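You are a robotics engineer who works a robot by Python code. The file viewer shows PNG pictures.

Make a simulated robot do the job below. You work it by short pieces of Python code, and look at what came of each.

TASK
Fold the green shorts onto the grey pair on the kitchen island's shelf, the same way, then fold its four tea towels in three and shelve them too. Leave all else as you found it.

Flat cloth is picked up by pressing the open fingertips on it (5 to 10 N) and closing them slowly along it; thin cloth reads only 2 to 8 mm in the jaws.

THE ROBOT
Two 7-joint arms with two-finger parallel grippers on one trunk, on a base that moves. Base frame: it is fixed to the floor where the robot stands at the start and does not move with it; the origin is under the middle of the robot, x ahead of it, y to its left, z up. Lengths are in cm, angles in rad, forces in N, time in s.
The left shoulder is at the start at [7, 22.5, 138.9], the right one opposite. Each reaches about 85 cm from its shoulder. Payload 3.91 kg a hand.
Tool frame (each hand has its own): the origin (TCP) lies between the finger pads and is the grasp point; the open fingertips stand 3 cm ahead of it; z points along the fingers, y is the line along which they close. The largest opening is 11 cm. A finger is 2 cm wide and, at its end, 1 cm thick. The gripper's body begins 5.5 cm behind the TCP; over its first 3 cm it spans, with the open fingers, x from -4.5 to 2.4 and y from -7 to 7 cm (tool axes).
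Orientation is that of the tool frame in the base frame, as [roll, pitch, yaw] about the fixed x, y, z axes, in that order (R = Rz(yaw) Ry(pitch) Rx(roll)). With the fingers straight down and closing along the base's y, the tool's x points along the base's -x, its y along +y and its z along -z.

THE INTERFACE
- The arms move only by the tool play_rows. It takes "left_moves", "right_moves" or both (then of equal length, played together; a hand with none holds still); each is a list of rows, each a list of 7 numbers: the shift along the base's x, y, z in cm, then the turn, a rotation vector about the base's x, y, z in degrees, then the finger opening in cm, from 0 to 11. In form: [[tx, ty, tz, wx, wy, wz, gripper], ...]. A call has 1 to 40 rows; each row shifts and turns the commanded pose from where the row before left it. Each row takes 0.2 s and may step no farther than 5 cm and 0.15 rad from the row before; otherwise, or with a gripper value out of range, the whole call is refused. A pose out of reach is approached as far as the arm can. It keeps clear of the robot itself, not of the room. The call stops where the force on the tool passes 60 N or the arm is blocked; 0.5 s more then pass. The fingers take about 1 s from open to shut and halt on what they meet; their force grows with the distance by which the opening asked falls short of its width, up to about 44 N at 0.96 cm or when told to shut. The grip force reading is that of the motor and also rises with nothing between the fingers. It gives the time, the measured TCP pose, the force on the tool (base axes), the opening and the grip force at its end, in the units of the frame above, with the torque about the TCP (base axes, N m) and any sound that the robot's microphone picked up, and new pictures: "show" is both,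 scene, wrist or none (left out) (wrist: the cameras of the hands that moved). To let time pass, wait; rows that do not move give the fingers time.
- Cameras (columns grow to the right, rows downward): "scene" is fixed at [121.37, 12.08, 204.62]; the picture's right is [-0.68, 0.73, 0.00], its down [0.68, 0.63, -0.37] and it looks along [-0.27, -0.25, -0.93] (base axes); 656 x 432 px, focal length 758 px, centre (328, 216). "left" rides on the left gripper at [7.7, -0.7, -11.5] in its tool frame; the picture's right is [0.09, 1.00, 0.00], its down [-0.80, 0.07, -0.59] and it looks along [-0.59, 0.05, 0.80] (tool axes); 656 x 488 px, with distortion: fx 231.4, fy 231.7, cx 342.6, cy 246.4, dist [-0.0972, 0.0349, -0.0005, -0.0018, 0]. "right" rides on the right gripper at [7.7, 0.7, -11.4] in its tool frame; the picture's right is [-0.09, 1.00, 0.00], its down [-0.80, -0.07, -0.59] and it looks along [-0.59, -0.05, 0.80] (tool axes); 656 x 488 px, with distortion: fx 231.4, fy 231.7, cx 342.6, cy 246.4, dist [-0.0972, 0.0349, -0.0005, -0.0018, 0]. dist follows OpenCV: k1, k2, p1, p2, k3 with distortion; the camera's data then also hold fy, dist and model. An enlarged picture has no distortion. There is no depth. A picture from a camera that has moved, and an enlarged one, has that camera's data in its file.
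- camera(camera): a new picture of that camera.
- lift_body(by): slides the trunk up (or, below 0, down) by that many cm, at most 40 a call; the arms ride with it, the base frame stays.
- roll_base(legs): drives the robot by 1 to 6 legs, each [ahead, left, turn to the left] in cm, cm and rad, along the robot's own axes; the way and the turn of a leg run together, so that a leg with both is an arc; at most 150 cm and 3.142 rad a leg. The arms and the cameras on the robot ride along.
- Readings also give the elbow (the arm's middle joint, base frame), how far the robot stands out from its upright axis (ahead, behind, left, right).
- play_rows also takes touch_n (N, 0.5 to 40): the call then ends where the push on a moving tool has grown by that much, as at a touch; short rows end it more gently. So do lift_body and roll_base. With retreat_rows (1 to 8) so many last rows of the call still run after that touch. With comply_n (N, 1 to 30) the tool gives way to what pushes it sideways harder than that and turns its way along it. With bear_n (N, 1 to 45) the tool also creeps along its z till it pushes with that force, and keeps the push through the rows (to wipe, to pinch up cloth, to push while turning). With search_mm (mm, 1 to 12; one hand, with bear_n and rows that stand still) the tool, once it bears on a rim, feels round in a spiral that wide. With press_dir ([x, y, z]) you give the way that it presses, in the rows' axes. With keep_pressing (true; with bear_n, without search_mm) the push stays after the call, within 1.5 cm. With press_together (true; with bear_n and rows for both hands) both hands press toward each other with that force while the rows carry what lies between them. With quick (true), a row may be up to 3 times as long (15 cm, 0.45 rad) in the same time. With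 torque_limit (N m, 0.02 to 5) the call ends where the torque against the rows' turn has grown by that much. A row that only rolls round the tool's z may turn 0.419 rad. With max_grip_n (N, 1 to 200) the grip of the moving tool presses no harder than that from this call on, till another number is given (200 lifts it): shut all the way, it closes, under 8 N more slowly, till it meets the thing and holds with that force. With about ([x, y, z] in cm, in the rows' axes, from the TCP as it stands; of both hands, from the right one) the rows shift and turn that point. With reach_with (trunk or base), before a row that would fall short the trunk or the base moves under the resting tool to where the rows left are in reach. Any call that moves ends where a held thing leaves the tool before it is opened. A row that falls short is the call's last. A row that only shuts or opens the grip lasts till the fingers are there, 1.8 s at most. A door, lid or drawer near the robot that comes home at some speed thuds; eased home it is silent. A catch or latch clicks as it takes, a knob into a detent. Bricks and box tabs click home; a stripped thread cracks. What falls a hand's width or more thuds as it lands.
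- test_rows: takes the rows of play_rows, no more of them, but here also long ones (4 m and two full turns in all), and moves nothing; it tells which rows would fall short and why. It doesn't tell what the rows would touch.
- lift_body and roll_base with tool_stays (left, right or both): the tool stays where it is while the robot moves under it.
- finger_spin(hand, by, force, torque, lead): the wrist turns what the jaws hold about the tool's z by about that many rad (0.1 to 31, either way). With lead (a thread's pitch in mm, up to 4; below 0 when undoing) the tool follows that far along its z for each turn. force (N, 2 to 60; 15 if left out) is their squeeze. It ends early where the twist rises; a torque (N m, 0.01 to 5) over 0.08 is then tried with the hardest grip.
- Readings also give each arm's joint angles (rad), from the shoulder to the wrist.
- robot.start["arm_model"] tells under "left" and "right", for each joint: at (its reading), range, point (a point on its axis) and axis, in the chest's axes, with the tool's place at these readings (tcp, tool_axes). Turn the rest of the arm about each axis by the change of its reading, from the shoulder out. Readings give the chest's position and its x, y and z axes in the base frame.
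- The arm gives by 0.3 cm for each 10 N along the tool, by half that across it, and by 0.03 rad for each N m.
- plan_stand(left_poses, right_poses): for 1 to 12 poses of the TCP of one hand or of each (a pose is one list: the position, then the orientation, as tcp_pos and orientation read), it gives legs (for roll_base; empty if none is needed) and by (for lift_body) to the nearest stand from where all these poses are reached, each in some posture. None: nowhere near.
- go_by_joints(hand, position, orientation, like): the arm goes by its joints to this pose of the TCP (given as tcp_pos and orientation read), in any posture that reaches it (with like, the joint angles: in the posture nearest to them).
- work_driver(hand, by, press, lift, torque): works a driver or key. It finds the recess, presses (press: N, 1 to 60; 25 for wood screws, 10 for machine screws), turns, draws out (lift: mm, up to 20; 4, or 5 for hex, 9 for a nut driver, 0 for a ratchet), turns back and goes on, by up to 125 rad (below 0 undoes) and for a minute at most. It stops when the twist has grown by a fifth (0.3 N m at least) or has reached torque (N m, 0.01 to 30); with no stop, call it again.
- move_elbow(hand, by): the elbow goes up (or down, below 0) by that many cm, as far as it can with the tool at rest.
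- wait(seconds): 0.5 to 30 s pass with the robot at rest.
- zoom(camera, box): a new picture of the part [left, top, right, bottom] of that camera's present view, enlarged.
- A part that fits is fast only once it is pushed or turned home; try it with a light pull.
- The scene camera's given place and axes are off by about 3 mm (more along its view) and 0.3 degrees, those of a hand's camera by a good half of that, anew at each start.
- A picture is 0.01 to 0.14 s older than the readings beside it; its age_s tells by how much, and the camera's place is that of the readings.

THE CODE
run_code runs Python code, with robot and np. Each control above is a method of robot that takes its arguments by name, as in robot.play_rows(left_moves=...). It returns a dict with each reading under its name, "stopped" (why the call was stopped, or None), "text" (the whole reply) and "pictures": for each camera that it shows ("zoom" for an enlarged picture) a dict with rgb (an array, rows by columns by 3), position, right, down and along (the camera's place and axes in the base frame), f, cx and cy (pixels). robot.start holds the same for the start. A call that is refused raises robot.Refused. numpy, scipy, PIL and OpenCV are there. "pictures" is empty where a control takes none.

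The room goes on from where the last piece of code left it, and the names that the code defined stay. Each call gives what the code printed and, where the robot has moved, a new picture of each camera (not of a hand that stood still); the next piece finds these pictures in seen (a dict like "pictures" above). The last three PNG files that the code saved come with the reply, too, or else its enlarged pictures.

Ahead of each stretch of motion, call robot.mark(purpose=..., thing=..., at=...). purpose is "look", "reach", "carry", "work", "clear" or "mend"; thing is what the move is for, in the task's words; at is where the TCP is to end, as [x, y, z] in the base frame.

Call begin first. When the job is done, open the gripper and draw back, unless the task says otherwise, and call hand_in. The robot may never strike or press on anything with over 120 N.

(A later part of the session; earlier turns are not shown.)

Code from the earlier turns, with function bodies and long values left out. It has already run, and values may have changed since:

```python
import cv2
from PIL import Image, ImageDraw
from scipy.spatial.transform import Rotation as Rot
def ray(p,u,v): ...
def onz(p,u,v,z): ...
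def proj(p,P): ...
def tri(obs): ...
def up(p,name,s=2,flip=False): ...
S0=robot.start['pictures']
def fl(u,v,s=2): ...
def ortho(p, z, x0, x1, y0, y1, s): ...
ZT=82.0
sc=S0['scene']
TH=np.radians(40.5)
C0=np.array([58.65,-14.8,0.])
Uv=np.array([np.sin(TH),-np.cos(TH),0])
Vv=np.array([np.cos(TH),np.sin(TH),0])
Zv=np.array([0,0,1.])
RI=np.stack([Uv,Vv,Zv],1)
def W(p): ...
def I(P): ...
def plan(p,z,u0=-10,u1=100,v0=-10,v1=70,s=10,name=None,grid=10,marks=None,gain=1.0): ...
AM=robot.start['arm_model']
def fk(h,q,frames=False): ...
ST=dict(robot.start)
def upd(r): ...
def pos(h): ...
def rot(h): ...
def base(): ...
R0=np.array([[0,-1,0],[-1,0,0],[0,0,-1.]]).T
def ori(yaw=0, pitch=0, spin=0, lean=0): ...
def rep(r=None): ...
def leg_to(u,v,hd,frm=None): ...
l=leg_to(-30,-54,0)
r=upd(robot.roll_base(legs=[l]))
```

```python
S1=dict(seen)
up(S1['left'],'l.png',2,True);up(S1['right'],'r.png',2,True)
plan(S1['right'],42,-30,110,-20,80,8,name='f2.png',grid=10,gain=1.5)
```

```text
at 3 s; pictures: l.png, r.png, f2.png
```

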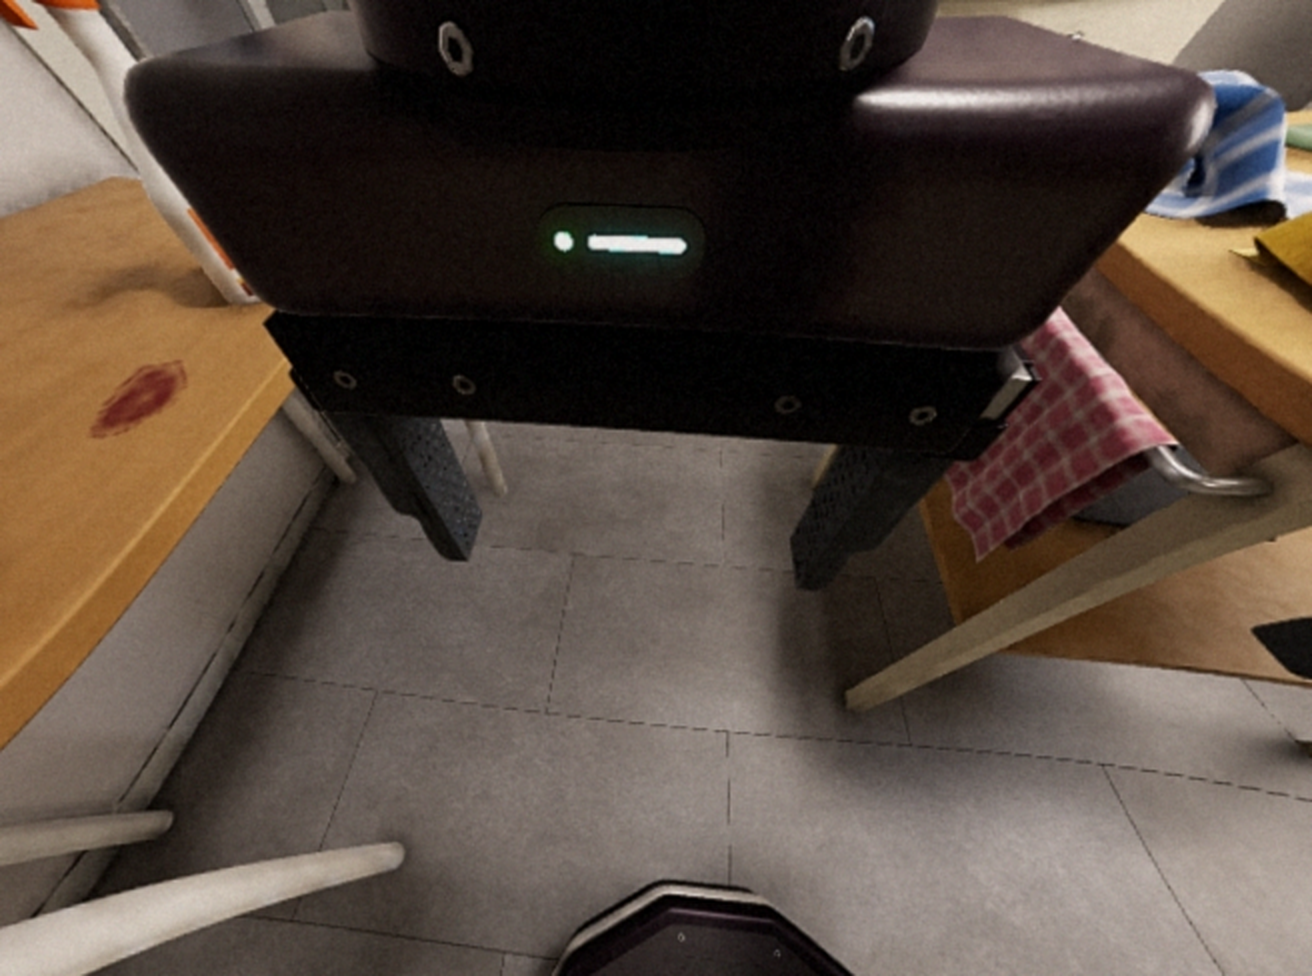

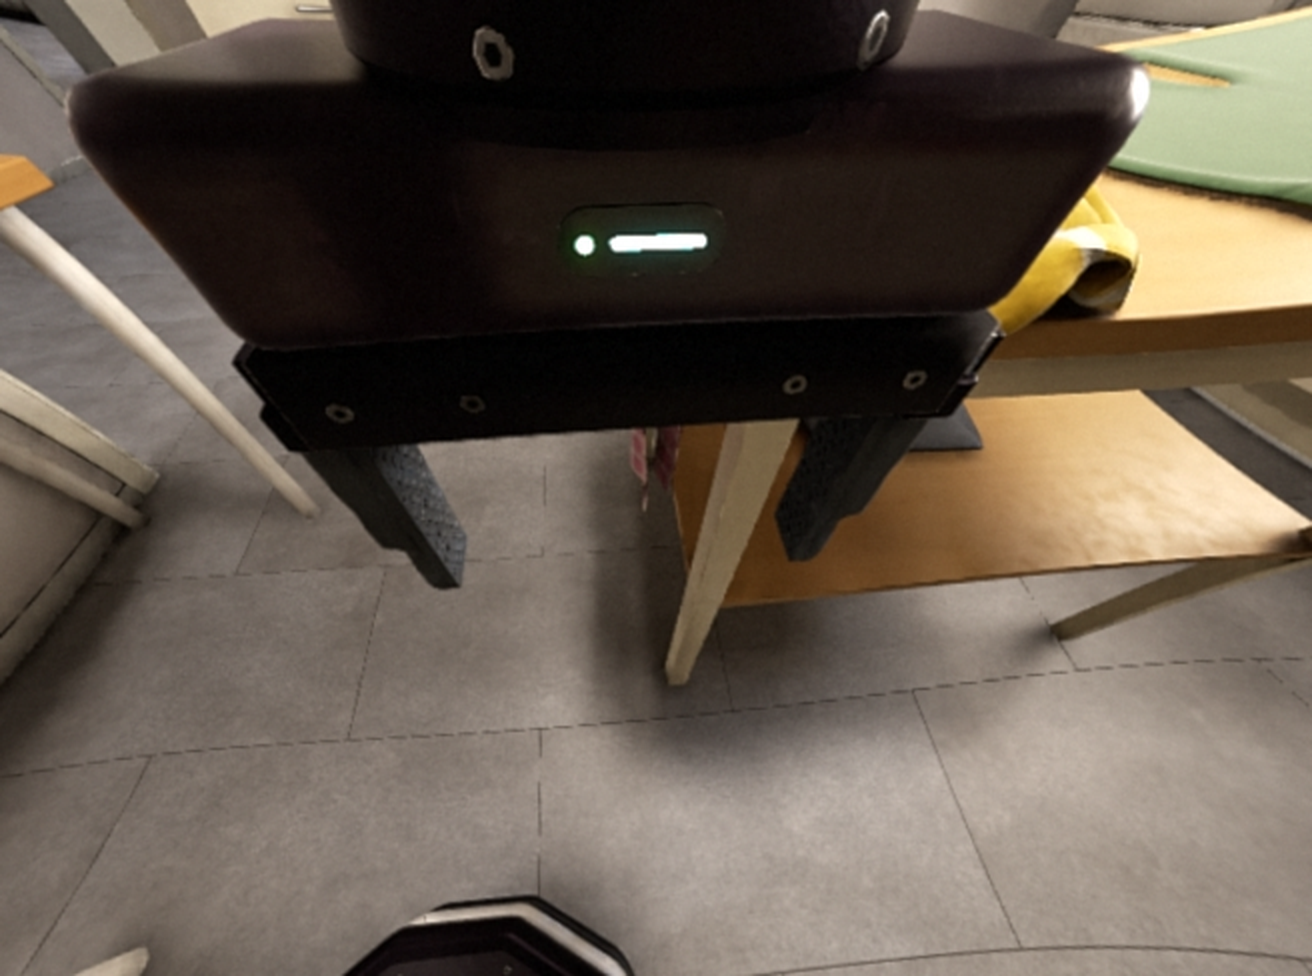

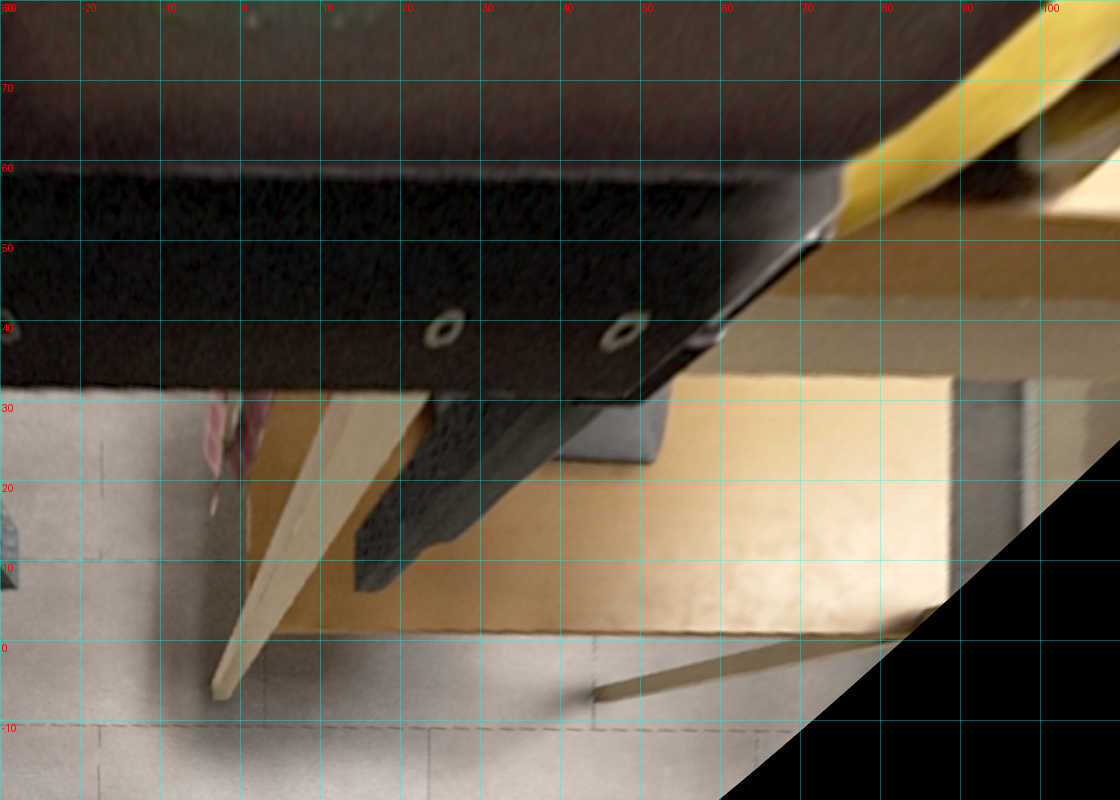

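```python
from scipy.spatial.transform import Slerp
GRIP={'left':11.0,'right':11.0}
def mkrows(h,seq,start=None):
    # seq: list of (pos,R,grip) in the island frame, one per row
    p,R=(pos(h),rot(h)) if start is None else start
    rows=[]
    for q,Rq,g in seq:
        d=RI@(np.asarray(q,float)-p);w=RI@Rot.from_matrix(Rq@R.T).as_rotvec(degrees=True)
        rows.append([*map(float,d),*map(float,w),float(np.clip(g,0,11))]);p,R=np.asarray(q,float),Rq
    return rows
def dense(h,wps,smooth=0.0,start=None,m=60):
    p,R=(pos(h),rot(h)) if start is None else start[:2]
    g=GRIP[h] if start is None or len(start)<3 else start[2]
    P=[np.array(p)];Rs=[R];G=[g]
    for w in wps:
        w=list(w)+[None]*(3-len(w))
        P.append(P[-1] if w[0] is None else np.array(w[0],float));Rs.append(Rs[-1] if w[1] is None else w[1]);G.append(G[-1] if w[2] is None else w[2])
    n=len(P)-1;t=np.linspace(0,n,n*m+1)
    P=np.array(P);PP=np.stack([np.interp(t,np.arange(n+1),P[:,i]) for i in range(3)],1)
    if smooth>0:
        for k in range(1,n):  # round the corners
            la=np.linalg.norm(P[k]-P[k-1]);lb=np.linalg.norm(P[k+1]-P[k])
            if la<1e-6 or lb<1e-6: continue
            fa=min(.5,smooth/la);fb=min(.5,smooth/lb)
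            a=P[k]+(P[k-1]-P[k])*fa;b=P[k]+(P[k+1]-P[k])*fb
            idx=np.where((t>=k-fa)&(t<=k+fb))[0];s=np.where(t[idx]<k,.5*(t[idx]-k+fa)/fa,.5+.5*(t[idx]-k)/fb)[:,None]
            PP[idx]=(1-s)**2*a+2*s*(1-s)*P[k]+s*s*b
    RR=Slerp(np.arange(n+1),Rot.from_matrix(np.array(Rs)))(t)
    return PP,RR,np.interp(t,np.arange(n+1),G)
def traj(left=None,right=None,step=4.0,astep=0.13,smooth=5.0,ease=True,starts={}):
    D={h:dense(h,w,smooth,starts.get(h)) for h,w in(('left',left),('right',right)) if w is not None}
    c=0
    for PP,RR,G in D.values():
        c=np.maximum(c,np.maximum(np.linalg.norm(np.diff(PP,axis=0),axis=1)/step,(RR[1:]*RR[:-1].inv()).magnitude()/astep))
        c=np.maximum(c,np.abs(np.diff(G))/3.0)
    c=np.concatenate([[0],np.cumsum(c+1e-7)]);T=c[-1]
    if ease and T>2.5:
        n=int(np.ceil(T+1));w=np.ones(n);w[0]=w[-1]=.5
    else: n=max(1,int(np.ceil(T)));w=np.ones(n)
    s=np.cumsum(w)/w.sum()*T;f=np.interp(s,c,np.arange(len(c)))
    out={}
    for h,(PP,RR,G) in D.items():
        k=np.arange(len(c));Rq=Slerp(k,RR)(np.clip(f,0,k[-1])).as_matrix()
        out[h]=[(np.array([np.interp(x,k,PP[:,i]) for i in range(3)]),Rq[j],np.interp(x,k,G)) for j,x in enumerate(f)]
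    return out
def test(T,starts={}):
    r=robot.test_rows(**{h+'_moves':mkrows(h,s[:40]) for h,s in T.items()});print('TEST',r['text']);return r
def play(T,hold=0,**kw):
    T={h:list(s)+[s[-1]]*hold for h,s in T.items()}
    n=len(next(iter(T.values())));r=None
    rows={h:mkrows(h,s) for h,s in T.items()}
    k=int(np.ceil(n/40));b=[round(n*i/k) for i in range(k+1)]
    for i in range(k):
        r=upd(robot.play_rows(**{h+'_moves':rows[h][b[i]:b[i+1]] for h in T},**kw))
        for h in T: GRIP[h]=rows[h][b[i+1]-1][6]
        if r['stopped']: print('STOP',r['stopped']);break
    return r
def mark(purpose,thing,at): robot.mark(purpose=purpose,thing=thing,at=[float(x) for x in W(at)])
mark('reach','green shorts on the kitchen island',[79,-11,84])
r=upd(robot.roll_base(legs=[leg_to(55,-54,0)]));rep(r)
S2={h:robot.camera(camera=h)['pictures'][h] for h in('left','right')}
T=traj(left=[([39,-12,77],ori(0,35))],right=[([76,-10,106],ori(0,30))])
test(T)
```

```text
stopped: None
left [ 41.71 -11.61  90.53] z [-0. -0. -1.] y [-1.   -0.01  0.  ] F [-0.3  -0.66  0.  ] w 11.0 g 0.1 elb [ 32.45 -46.85 108.8 ] q [-0.058, 0.021, -0.271, 1.71, 0.054, -1.648, 0.218]
right [ 76.59 -10.7   84.31] z [-0. -0. -1.] y [-1. -0.  0.] F [-0.39  0.47 -1.2 ] w 11.0 g 0.1 elb [ 95.08 -31.56 119.8 ] q [0.634, 0.689, -1.122, 1.386, -1.171, -0.611, 1.976]
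base [ 55.06 -54.03   0.18] chest z 138.89 t 7.7
TEST every row is in reach
at 8 s; pictures: scene, right, left
```

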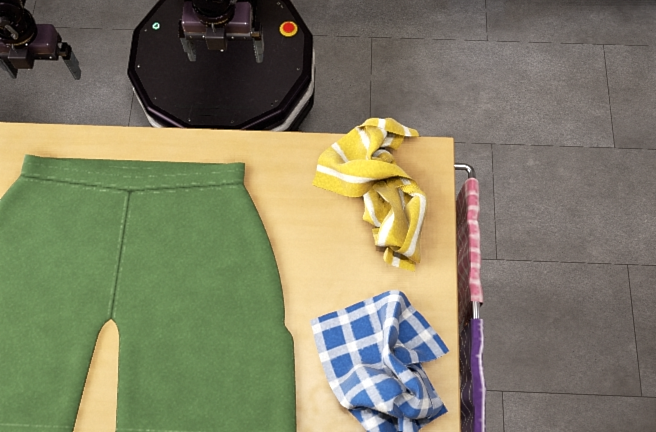

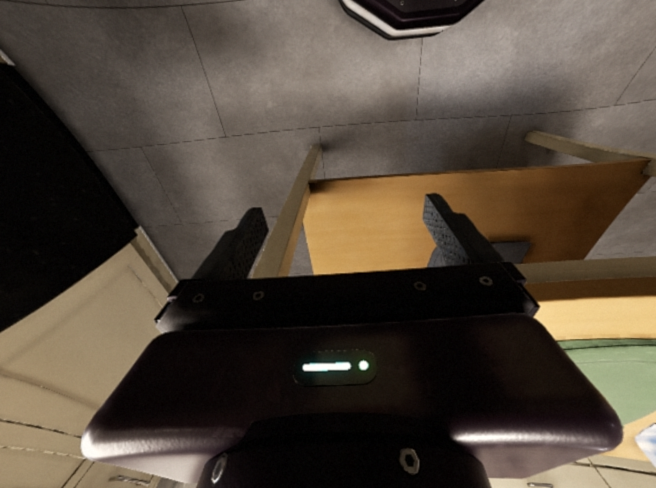

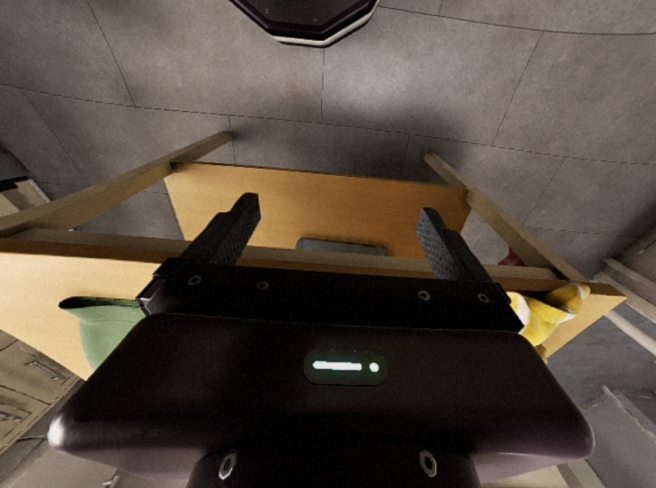

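```python
T=traj(left=[([39,-9,73],ori(0,37))],right=[([76,-8,106],ori(0,30))],step=4.5)
mark('look','grey pair on the shelf',[39,-9,73])
r=play(T,show='both');rep(r)
S3=r['pictures']
def zoomat(cam,P,half,name=None,flip=None,gain=1.0,s=2):
    p=robot.camera(camera=cam)['pictures'][cam]
    c=proj(p,W(P))[0];Hh,Ww=p['rgb'].shape[:2];hh=half*Hh/Ww
    x0=np.clip(c[0]-half,0,Ww-2*half);y0=np.clip(c[1]-hh,0,Hh-2*hh)
    z=robot.zoom(camera=cam,box=[int(x0),int(y0),int(x0+2*half),int(y0+2*hh)])['pictures']['zoom']
    if name:
        a=z['rgb']
        if gain!=1: a=(255*(a/255.)**(1/gain)).astype(np.uint8)
        up({'rgb':a},name,s,cam!='scene' if flip is None else flip)
    return z
Z3=zoomat('left',[39,35,43],75,'z.png',gain=1.5)
print({k:v for k,v in Z3.items() if k!='rgb'})
plan(Z3,43,15,65,12,62,20,name='g.png',grid=5,gain=1.6)
plan(S3['right'],82,0,110,-10,75,10,name='t.png',grid=10)
```

```text
stopped: None
left [38.85 -9.13 73.  ] z [ 0.    0.61 -0.8 ] y [-1.  0.  0.] F [-1.44 -1.53  0.3 ] w 11.0 g 0.0 elb [ 29.69 -48.7  109.  ] q [-0.119, 0.12, -0.407, 1.161, 0.209, -0.393, 0.29]
right [ 75.84  -8.13 106.16] z [-0.    0.5  -0.87] y [-1. -0.  0.] F [ 0.7   0.06 -1.6 ] w 11.0 g 0.0 elb [102.2  -34.62 126.8 ] q [0.71, 1.025, -0.932, 2.154, -1.285, -0.827, 2.344]
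base [ 55.03 -54.04   0.18] chest z 138.87 t 10.0
{'position': array([ 67.42, -59.16,  77.38]), 'right': array([-0.7 ,  0.71, -0.05]), 'down': array([0.17, 0.23, 0.96]), 'along': array([ 0.7 ,  0.66, -0.28]), 'f': 977.2, 'cx': 356.1, 'cy': 511.3, 'age_s': 0.032}
at 10 s; pictures: scene, right, left, z.png, g.png, t.png
```

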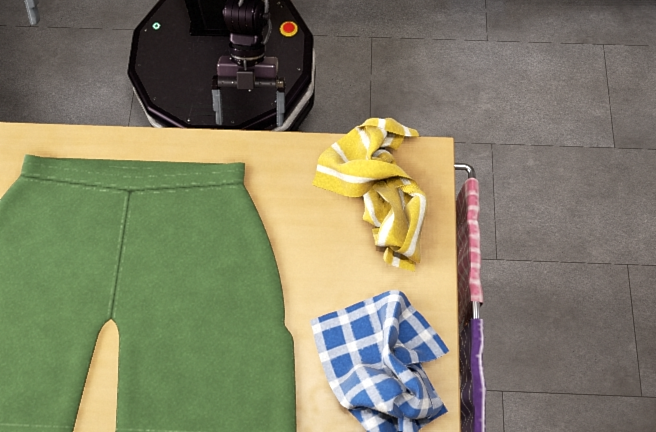

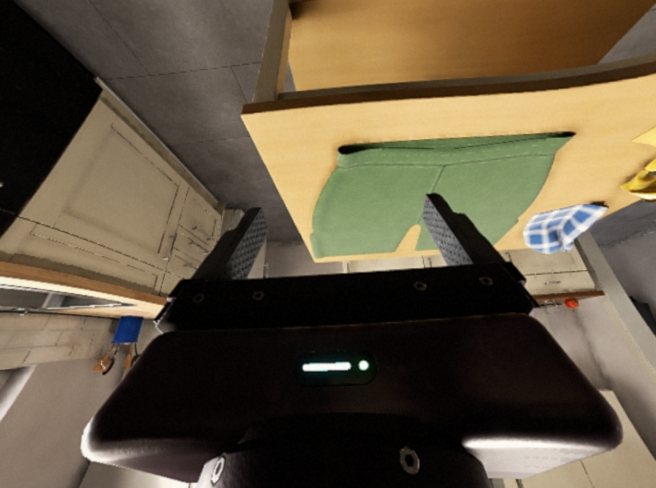

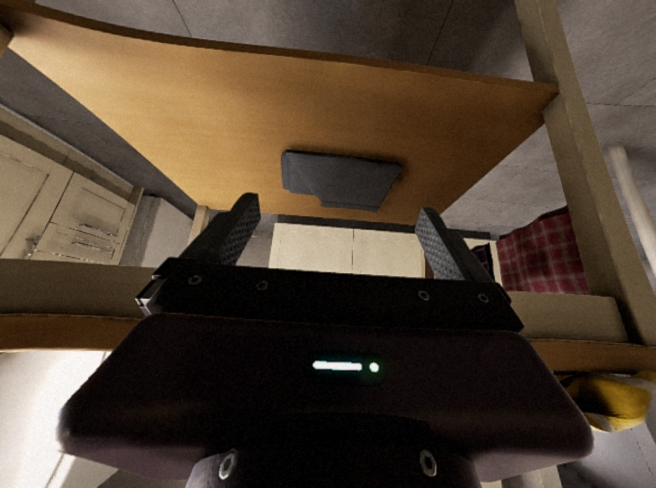

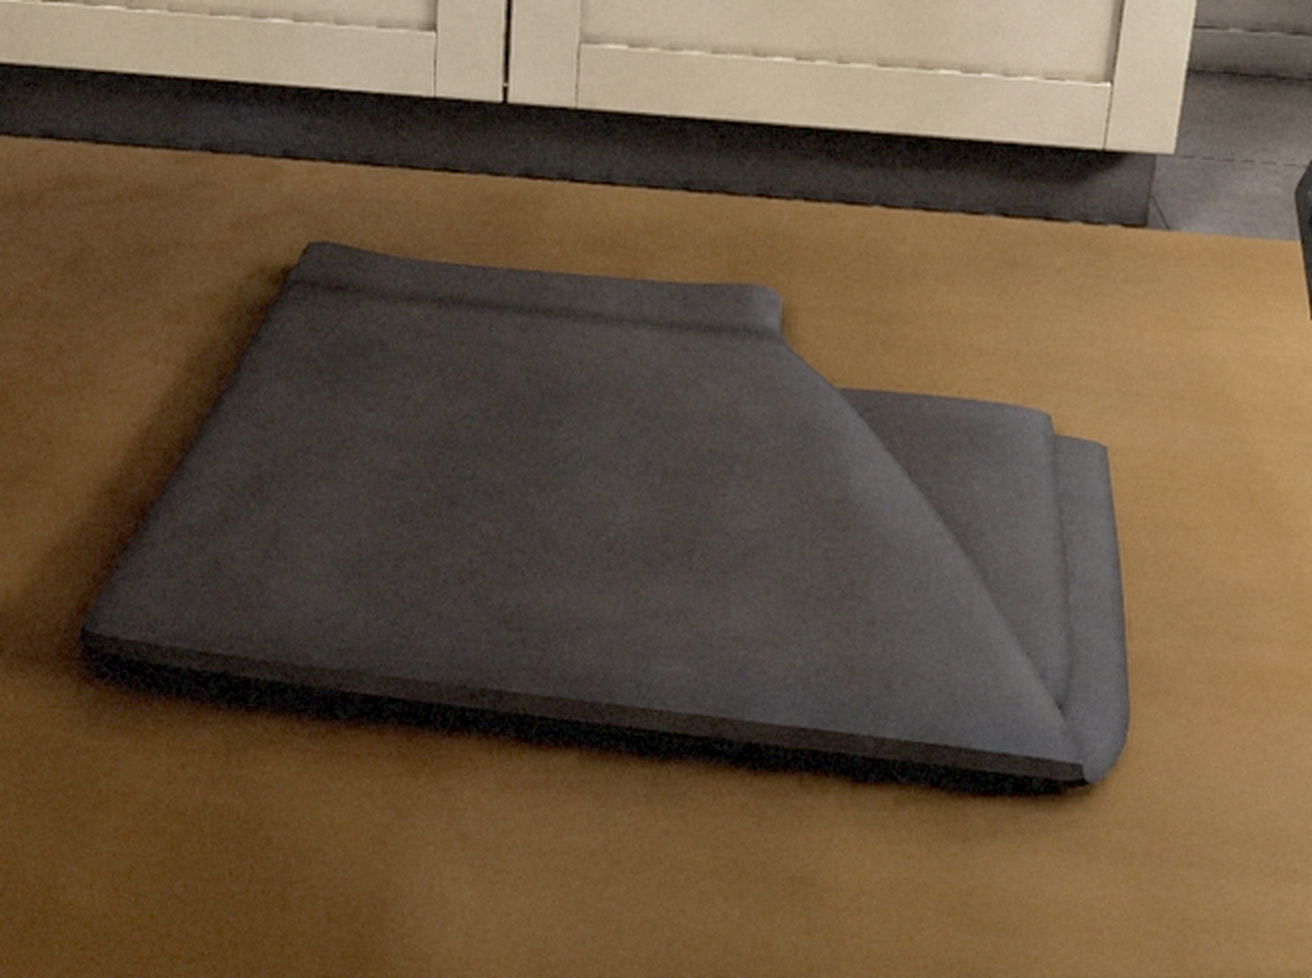

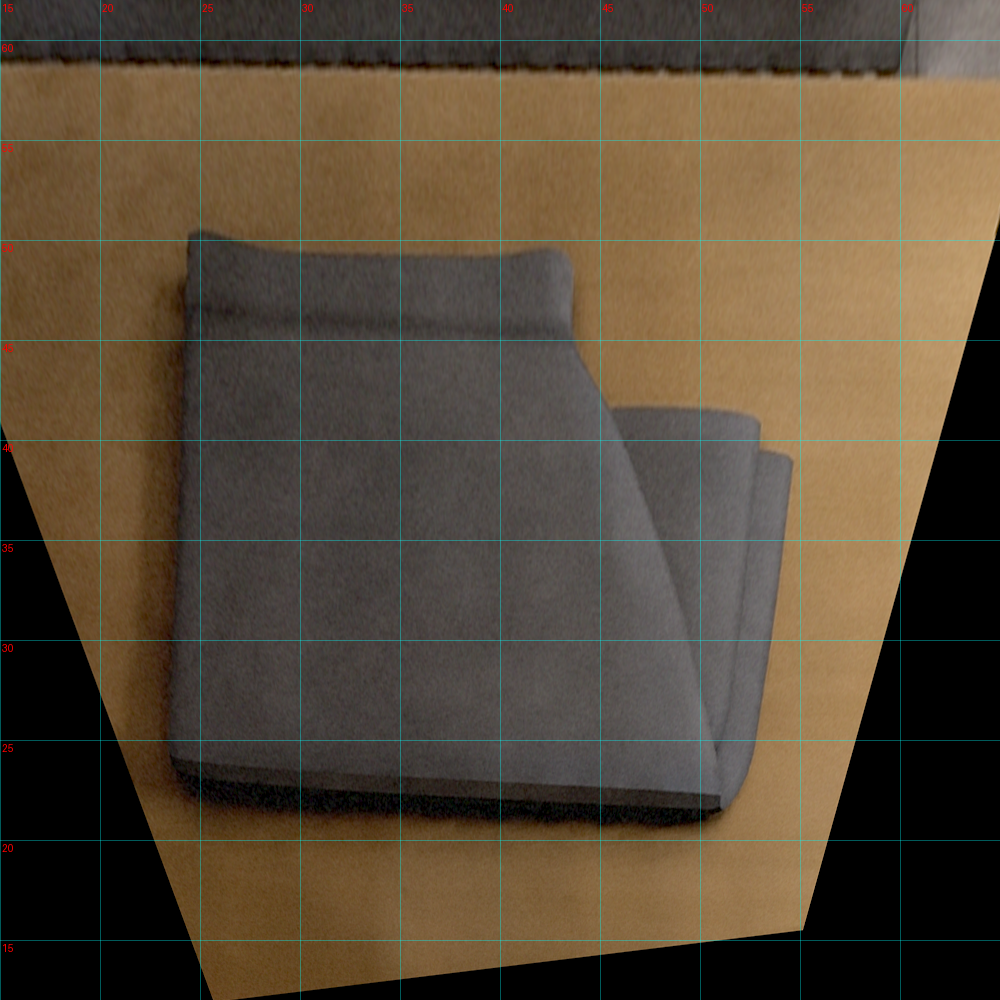

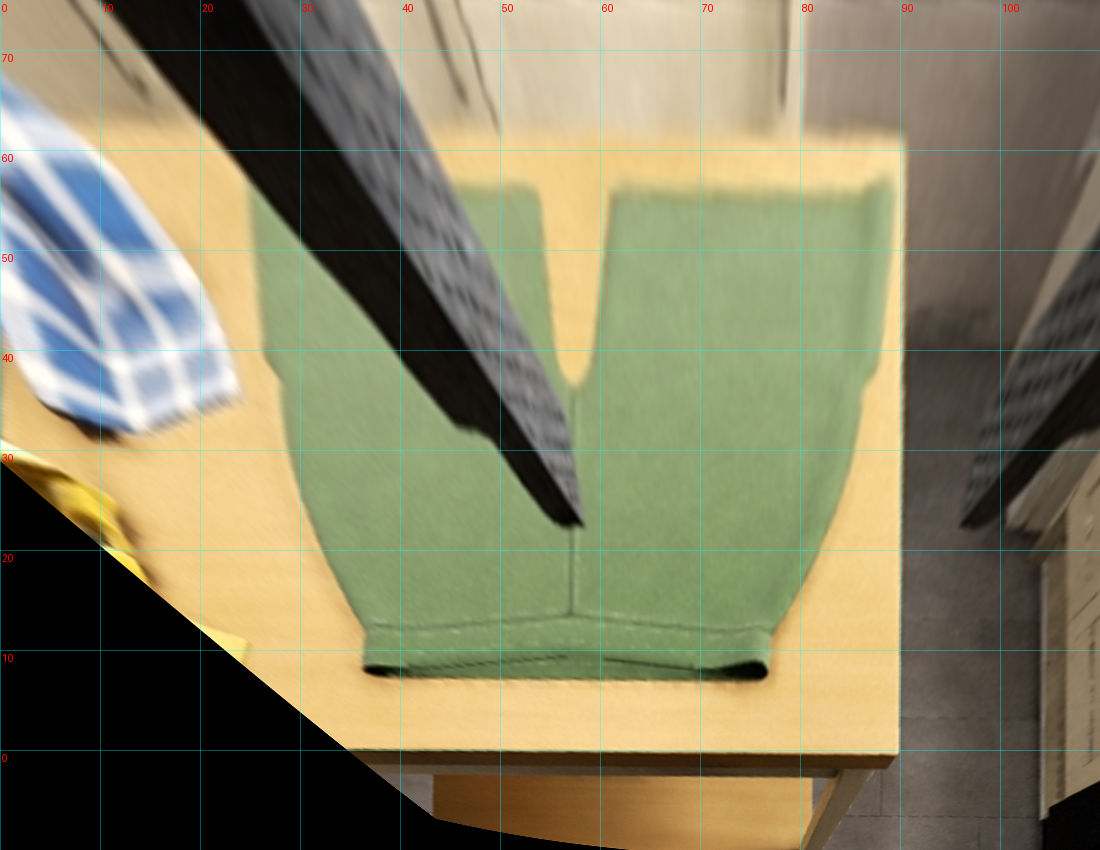

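```python
zb=robot.zoom(camera='scene',box=[110,0,330,145])['pictures']['zoom']
plan(zb,20,20,90,-90,-20,12,name='b.png',grid=10,gain=2.2)
print(tri([(S0['scene'],566,63),(S1['scene'],460,33)]) if False else '')
# base top height: the green lamp seen from two base stands
for z in (12,16,20,24):
    a=I(onz(S1['scene'],460.5,33,z))-np.array([-30.18,-54.08,0]); b=I(onz(seen['scene'],156.5,26,z))-np.array([55.03,-54.04,0]);print(z,a,b)
Zr=zoomat('right',[62,30,82],150)
plan(Zr,82.5,20,95,-5,68,14,name='t.png',grid=5)
Zg=zoomat('left',[39,33,43],70)
Zg2=[zoomat('left',[39,33,43],70)['rgb'].astype(float) for i in range(4)]
a=np.mean(Zg2,0);a=np.clip(a/110,0,1)**.8*255
up({'rgb':a.astype(np.uint8)},'z.png',2,True)
```

```text
12 [ 15.72 -18.85  12.  ] [ 22.76 -17.84  12.  ]
16 [ 16.44 -15.98  16.  ] [ 21.56 -14.99  16.  ]
20 [ 17.16 -13.11  20.  ] [ 20.37 -12.15  20.  ]
24 [ 17.88 -10.24  24.  ] [19.17 -9.3  24.  ]
at 10 s; pictures: b.png, t.png, z.png
```

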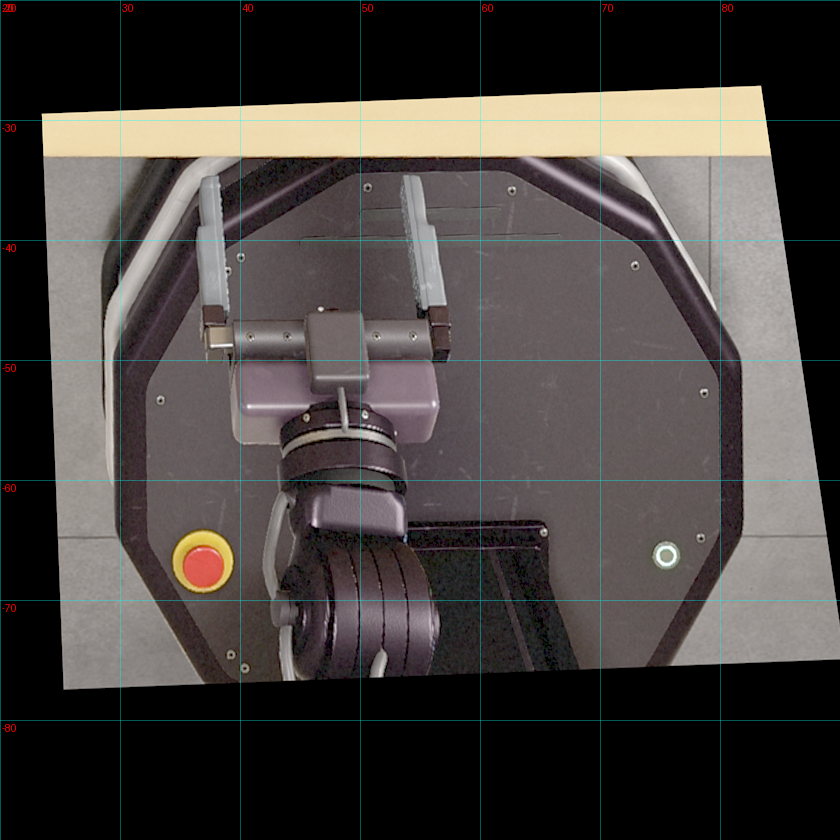

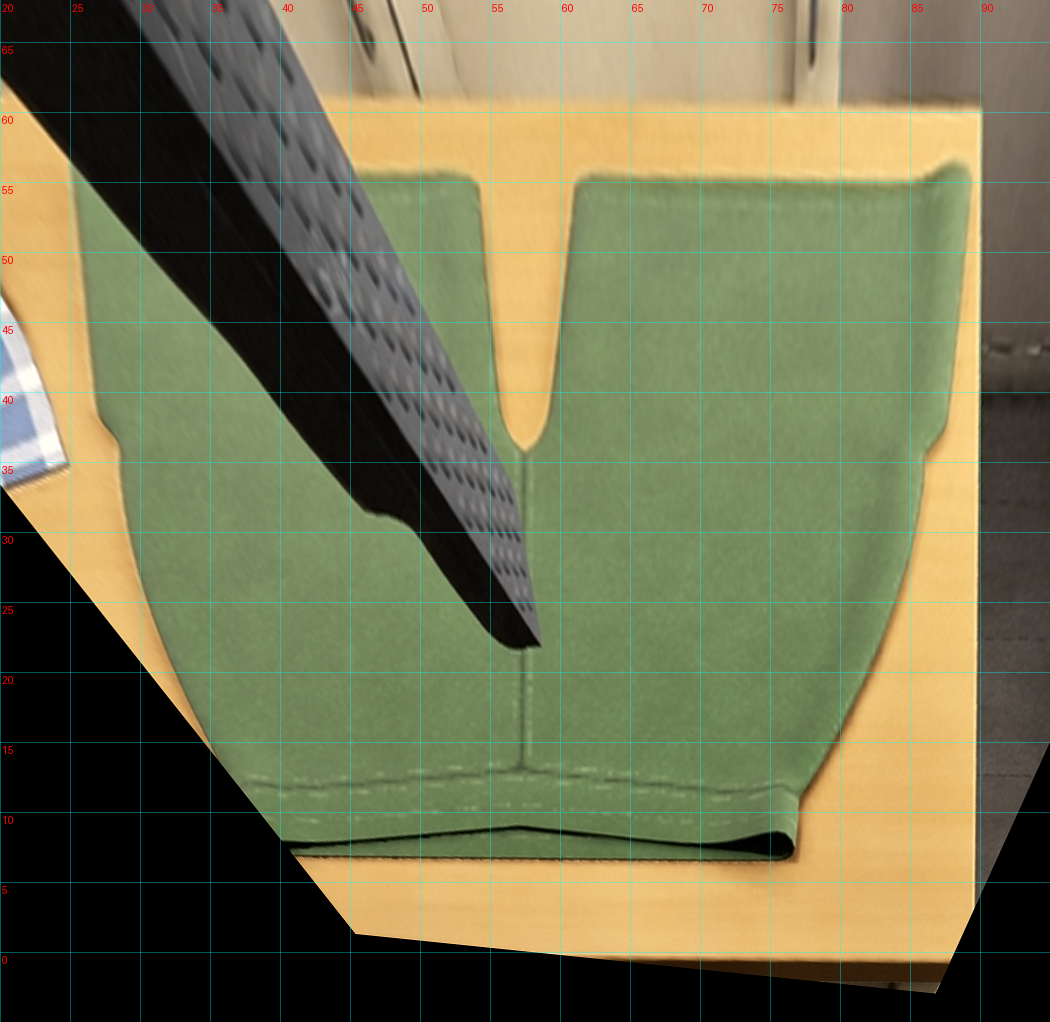

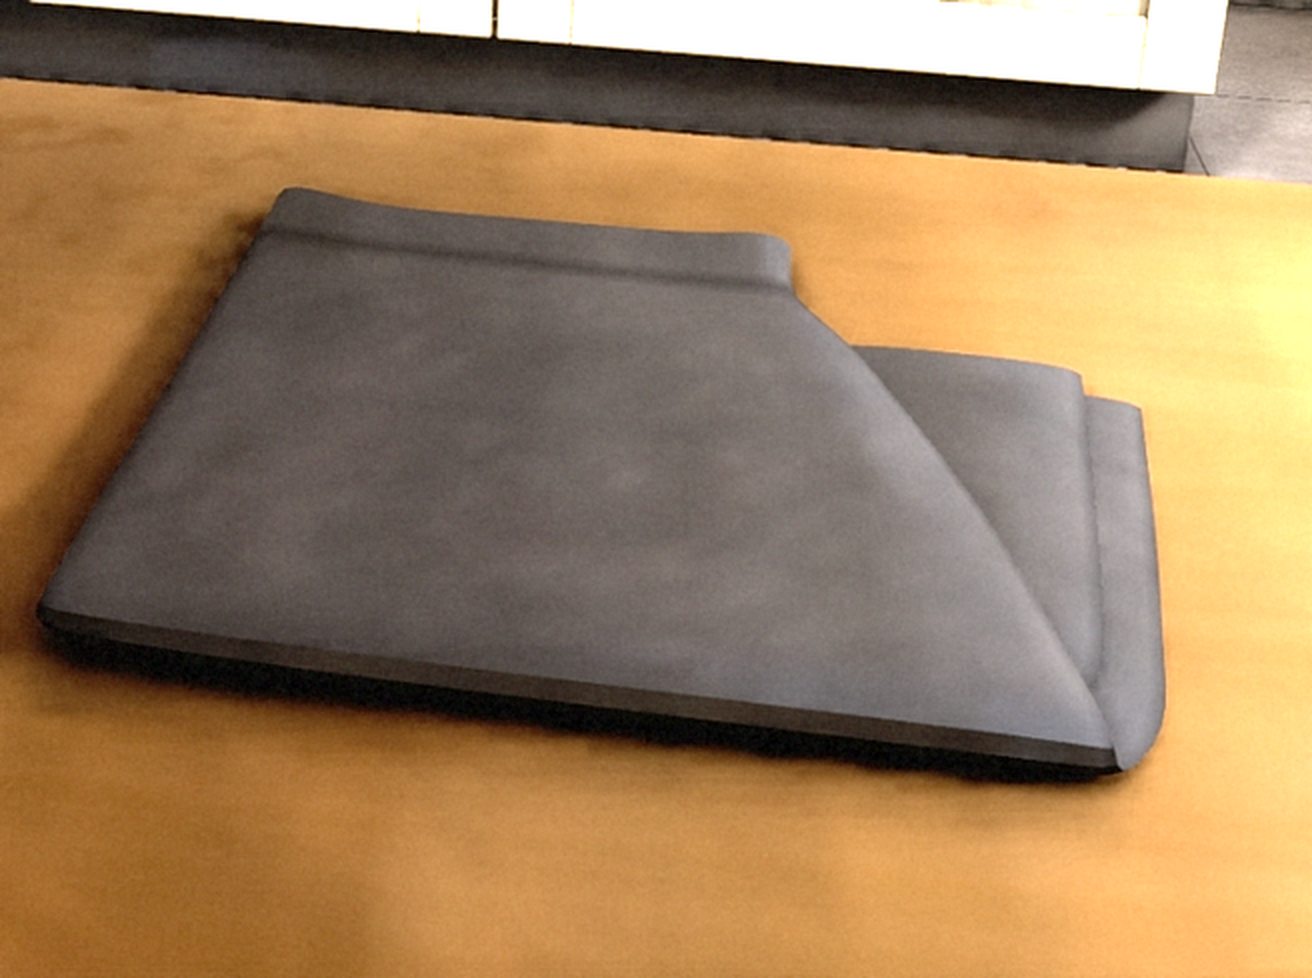

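```python
def Rz(d): return Rot.from_euler('z',d,degrees=True).as_matrix()
def virt(b,cz,p,R):
    nb=base();Q=Rz(nb[2]-b[2])
    q=Q@(np.array(p,float)-[b[0],b[1],cz])+[nb[0],nb[1],ST['chest position'][2]]
    return q,Q@R
def vtest(b,cz,left=None,right=None,pr=True):
    kw={}
    for h,w in(('left',left),('right',right)):
        if w is not None: kw[h+'_moves']=mkrows(h,[(*virt(b,cz,x[0],x[1]),x[2] if len(x)>2 else 3) for x in w])
    r=robot.test_rows(**kw)
    if pr: print(b,cz,r['text'][:600])
    return r
from scipy.optimize import least_squares
def ik(h,b,cz,p,R,q0=None,wq=0.02):
    Q=np.array([[0,-1,0],[1,0,0],[0,0,1.]]);Q=Rz(b[2])@Q   # chest -> island
    o=np.array([b[0],b[1],cz])+Q@[0.42,0.15,0]
    pc=Q.T@(np.array(p,float)-o);Rc=Q.T@R
    lo,hi=np.array(AM[h]['range']).T
    q0=np.array([0.5,0.6,-0.6,1.3,-0.3,-0.8,0.5]) if q0 is None else np.array(q0)
    def f(q):
        P,Rt=fk(h,q);return np.concatenate([P-pc,20*Rot.from_matrix(Rt@Rc.T).as_rotvec(),wq*(q-q0)])
    s=least_squares(f,np.clip(q0,lo+.03,hi-.03),bounds=(lo+.02,hi-.02),max_nfev=60)
    P,Rt,pts,_=fk(h,s.x,True)
    return s.x,np.linalg.norm(s.fun[:6]),pts@Q.T+o
def arcB(vf=49,pf=20):
    Lw=[([39,10.5,95],ori(0,10)),([39,10.5,85],ori(0,10)),([46,10.5,95],ori(0,10,0,5)),([57,10.5,100],ori(0,10,0,10)),([68,10.5,95],ori(0,10,0,20)),([76,10.5,87],ori(0,10,0,25))]
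    Rw=[([28,vf,93],ori(0,pf)),([28,vf,85],ori(0,pf)),([39,vf,101],ori(0,pf,0,10)),([57,vf,108],ori(0,pf,0,20)),([76,vf,101],ori(0,pf,0,30)),([87,vf,87],ori(0,pf,0,35))]
    return Lw,Rw
print(ori(0,0,0,30)[:,2])
for b,cz in [((55,-14,25),125),((55,-12,30),122),((52,-12,30),125),((55,-12,20),125),((50,-12,20),130)]:
    vtest(b,cz,*arcB())
```

```text
[-0.5   0.   -0.87]
(55, -14, 25) 125 left hand would fall short: row 1, 3, 4, 5, 6 (row 1: joint 5, 7 at its end (1 is at the shoulder); short by 2.1 cm and 0.035 rad; no clear posture reaches the last pose from here; it does with the base -31.8 cm ahead and -31.8 to the left; with reach_with the robot looks for a place from which the rows are in reach)
(55, -12, 30) 122 left hand would fall short: row 1, 3, 4, 5, 6 (row 1: joint 5, 7 at its end (1 is at the shoulder); short by 4.8 cm and 0.07 rad; no clear posture reaches the last pose from here; it does with the base -21.2 cm ahead and -21.2 to the left and the trunk moved by -30.0; with reach_with the robot looks for a place from which the rows are in reach)
(52, -12, 30) 125 left hand would fall short: row 1, 2, 3, 4, 5, 6 (row 1: the arm would meet the robot's body; short by 6.1 cm and 0.087 rad; no clear posture reaches the last pose from here; it does with the base -31.8 cm ahead and -31.8 to the left; with reach_with the robot looks for a place from which the rows are in reach)
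(55, -12, 20) 125 left hand would fall short: row 1, 2, 3, 4, 5, 6 (row 1: the arm would meet the robot's body; short by 5.7 cm and 0.087 rad; no clear posture reaches the last pose from here; it does with the base -31.8 cm ahead and -31.8 to the left; with reach_with the robot looks for a place from which the rows are in reach)
right hand would fall short: row 1, 4, 5, 6 (row 1: the arm would meet the robot's body; short by 0.6 cm and 0.0 rad; another posture of the arm reaches the last pose; with reach_with the robot looks for a place from which the rows are in reach)
(50, -12, 20) 130 left hand would fall short: row 1, 3, 4, 5, 6 (row 1: the arm would meet the robot's body; short by 2.1 cm and 0.035 rad; no clear posture reaches the last pose from here; it does with the base -31.8 cm ahead and -31.8 to the left; with reach_with the robot looks for a place from which the rows are in reach)
at 10 s; pictures: scene
```

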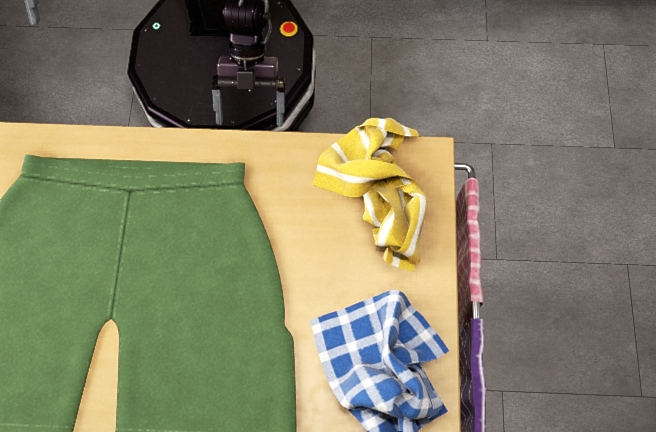

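```python
import time
t0=time.time()
def ok(b,cz,left=None,right=None):
    return 'every row is in reach' in vtest(b,cz,left,right,False)['text']
for cz in (135,120):
    print('cz',cz,'left hand, vertical; columns: left of centre 50..-30')
    for a in (70,65,60,50,40,35,30,25,20):
        s=''
        for l in (50,40,30,20,10,0,-10,-20,-30):
            w=[([-20,45,95],ori(0,0)),([-l,a,85],ori(0,0))]
            s+=' #' if ok((0,0,0),cz,left=w,right=[([50,30,100],ori(0,0))]*2) else ' .'
        print(a,s, round(time.time()-t0))
        if time.time()-t0>200: break
```

```text
cz 135 left hand, vertical; columns: left of centre 50..-30
70  . . . . . . . . . 2
65  . . . . . . . . . 4
60  . # # # # # . . . 6
50  # # # # # # . . . 8
40  # # # # # # # . . 9
35  # # # # # # # . . 11
30  # # # # # # # . . 13
25  # # # # # # # . . 15
20  # # # # # . . . . 16
cz 120 left hand, vertical; columns: left of centre 50..-30
70  . . . . . . . . . 19
65  . # # # # . . . . 21
60  # # # # # # . . . 24
50  # # # # # # # . . 26
40  # # # # # # . . . 28
35  # # # # # . . . . 30
30  # # # # . . . . . 32
25  # # # # . . . . . 34
20  # # . . . . . . . 36
at 10 s; pictures: scene
```

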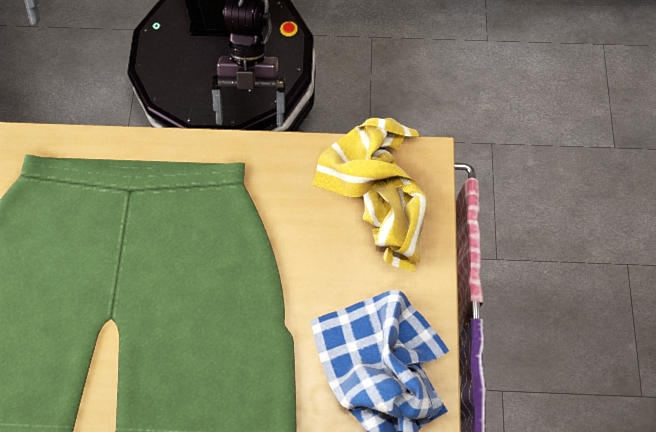

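```python
def rigid(B1,B2,p,R):
    Q=Rz(B2[2]-B1[2]);return Q@(np.array(p,float)-[B1[0],B1[1],0])+[B2[0],B2[1],0],Q@R
def fold1(B1,B2,cz,vf=49,pf=(15,22),pn=-10,lean=(0,20),pr=True):
    dth=B2[2]-B1[2]
    L1=[([28,vf,97],ori(5,pf[0])),([28,vf,85],ori(5,pf[0])),([38,vf-1,104],ori(-dth/2,pf[0]))]
    R1=[([39,11,97],ori(5,pn)),([39,11,85],ori(5,pn)),([43.5,10,95.5],ori(-dth/2,pn))]
    L2=[rigid(B1,B2,*L1[-1]),([87,vf,86],ori(-5,pf[1],0,lean[0]))]
    R2=[rigid(B1,B2,*R1[-1]),([76,11,86],ori(-5,pn,0,lean[1]))]
    back=lambda w:[rigid(B2,B1,*x) for x in w]
    if pr: print(L2[0][0],R2[0][0])
    return vtest(B1,cz,L1+back(L2[1:]),R1+back(R2[1:]),pr)
for cz in (134,130,126):
    for B1,B2 in [((30,-17,-28),(52,-11,-42)),((31,-17,-28),(55,-10,-45))]:
        fold1(B1,B2,cz)
```

```text
[ 75.49  50.13 104.  ] [71.63 11.93 95.5 ]
(30, -17, -28) 134 every row is in reach
[ 80.7   50.11 104.  ] [74.85 12.17 95.5 ]
(31, -17, -28) 134 every row is in reach
[ 75.49  50.13 104.  ] [71.63 11.93 95.5 ]
(30, -17, -28) 130 every row is in reach
[ 80.7   50.11 104.  ] [74.85 12.17 95.5 ]
(31, -17, -28) 130 every row is in reach
[ 75.49  50.13 104.  ] [71.63 11.93 95.5 ]
(30, -17, -28) 126 every row is in reach
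[ 80.7   50.11 104.  ] [74.85 12.17 95.5 ]
(31, -17, -28) 126 every row is in reach
at 10 s; pictures: scene
```

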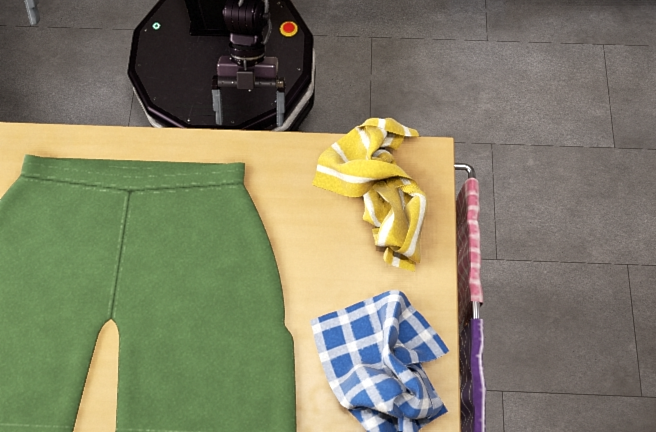

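```python
B1,B2=(31,-16,-28),(53,-10,-42)
for cz in (138.9,132,127):
    for vf,pf,ln in [(51.5,(12,15),(0,25)),(51.5,(12,22),(15,30)),(50,(10,15),(20,30))]:
        print(vf,pf,ln);fold1(B1,B2,cz,vf,pf,-5,ln)
plan(robot.zoom(camera='scene',box=[150,150,400,432])['pictures']['zoom'],82.5,15,45,0,56,18,name='t.png',grid=5)
```

```text
51.5 (12, 15) (0, 25)
[ 75.88  52.83 104.  ] [71.42 12.2  95.5 ]
(31, -16, -28) 138.9 left hand would fall short: row 4 (row 4: the arm is stretched; short by 2.0 cm and 0.0 rad; the last pose is in reach with the trunk moved by -15.0 cm; with reach_with the robot looks for a place from which the rows are in reach)
51.5 (12, 22) (15, 30)
[ 75.88  52.83 104.  ] [71.42 12.2  95.5 ]
(31, -16, -28) 138.9 left hand would fall short: row 4 (row 4: the arm is stretched; short by 4.7 cm and 0.07 rad; the last pose is in reach with the trunk moved by -10.0 cm; with reach_with the robot looks for a place from which the rows are in reach)
50 (10, 15) (20, 30)
[ 75.52  51.38 104.  ] [71.42 12.2  95.5 ]
(31, -16, -28) 138.9 left hand would fall short: row 4 (row 4: the arm is stretched; short by 5.8 cm and 0.087 rad; the last pose is in reach with the trunk moved by -15.0 cm; with reach_with the robot looks for a place from which the rows are in reach)
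51.5 (12, 15) (0, 25)
[ 75.88  52.83 104.  ] [71.42 12.2  95.5 ]
(31, -16, -28) 132 every row is in reach
51.5 (12, 22) (15, 30)
[ 75.88  52.83 104.  ] [71.42 12.2  95.5 ]
(31, -16, -28) 132 left hand would fall short: row 4 (row 4: the arm is stretched; short by 1.1 cm and 0.017 rad; the last pose is in reach with the trunk moved by -5.0 cm; with reach_with the robot looks for a place from which the rows are in reach)
50 (10, 15) (20, 30)
[ 75.52  51.38 104.  ] [71.42 12.2  95.5 ]
(31, -16, -28) 132 left hand would fall short: row 4 (row 4: joint 4 at its end (1 is at the shoulder); short by 2.6 cm and 0.035 rad; the last pose is in reach with the trunk moved by -10.0 cm; with reach_with the robot looks for a place from which the rows are in reach)
51.5 (12, 15) (0, 25)
[ 75.88  52.83 104.  ] [71.42 12.2  95.5 ]
(31, -16, -28) 127 every row is in reach
51.5 (12, 22) (15, 30)
[ 75.88  52.83 104.  ] [71.42 12.2  95.5 ]
(31, -16, -28) 127 every row is in reach
50 (10, 15) (20, 30)
[ 75.52  51.38 104.  ] [71.42 12.2  95.5 ]
(31, -16, -28) 127 left hand would fall short: row 4 (row 4: joint 3 at its end (1 is at the shoulder); short by 6.5 cm and 0.105 rad; the last pose is in reach with the trunk moved by -5.0 cm; with reach_with the robot looks for a place from which the rows are in reach)
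at 10 s; pictures: scene, t.png
```

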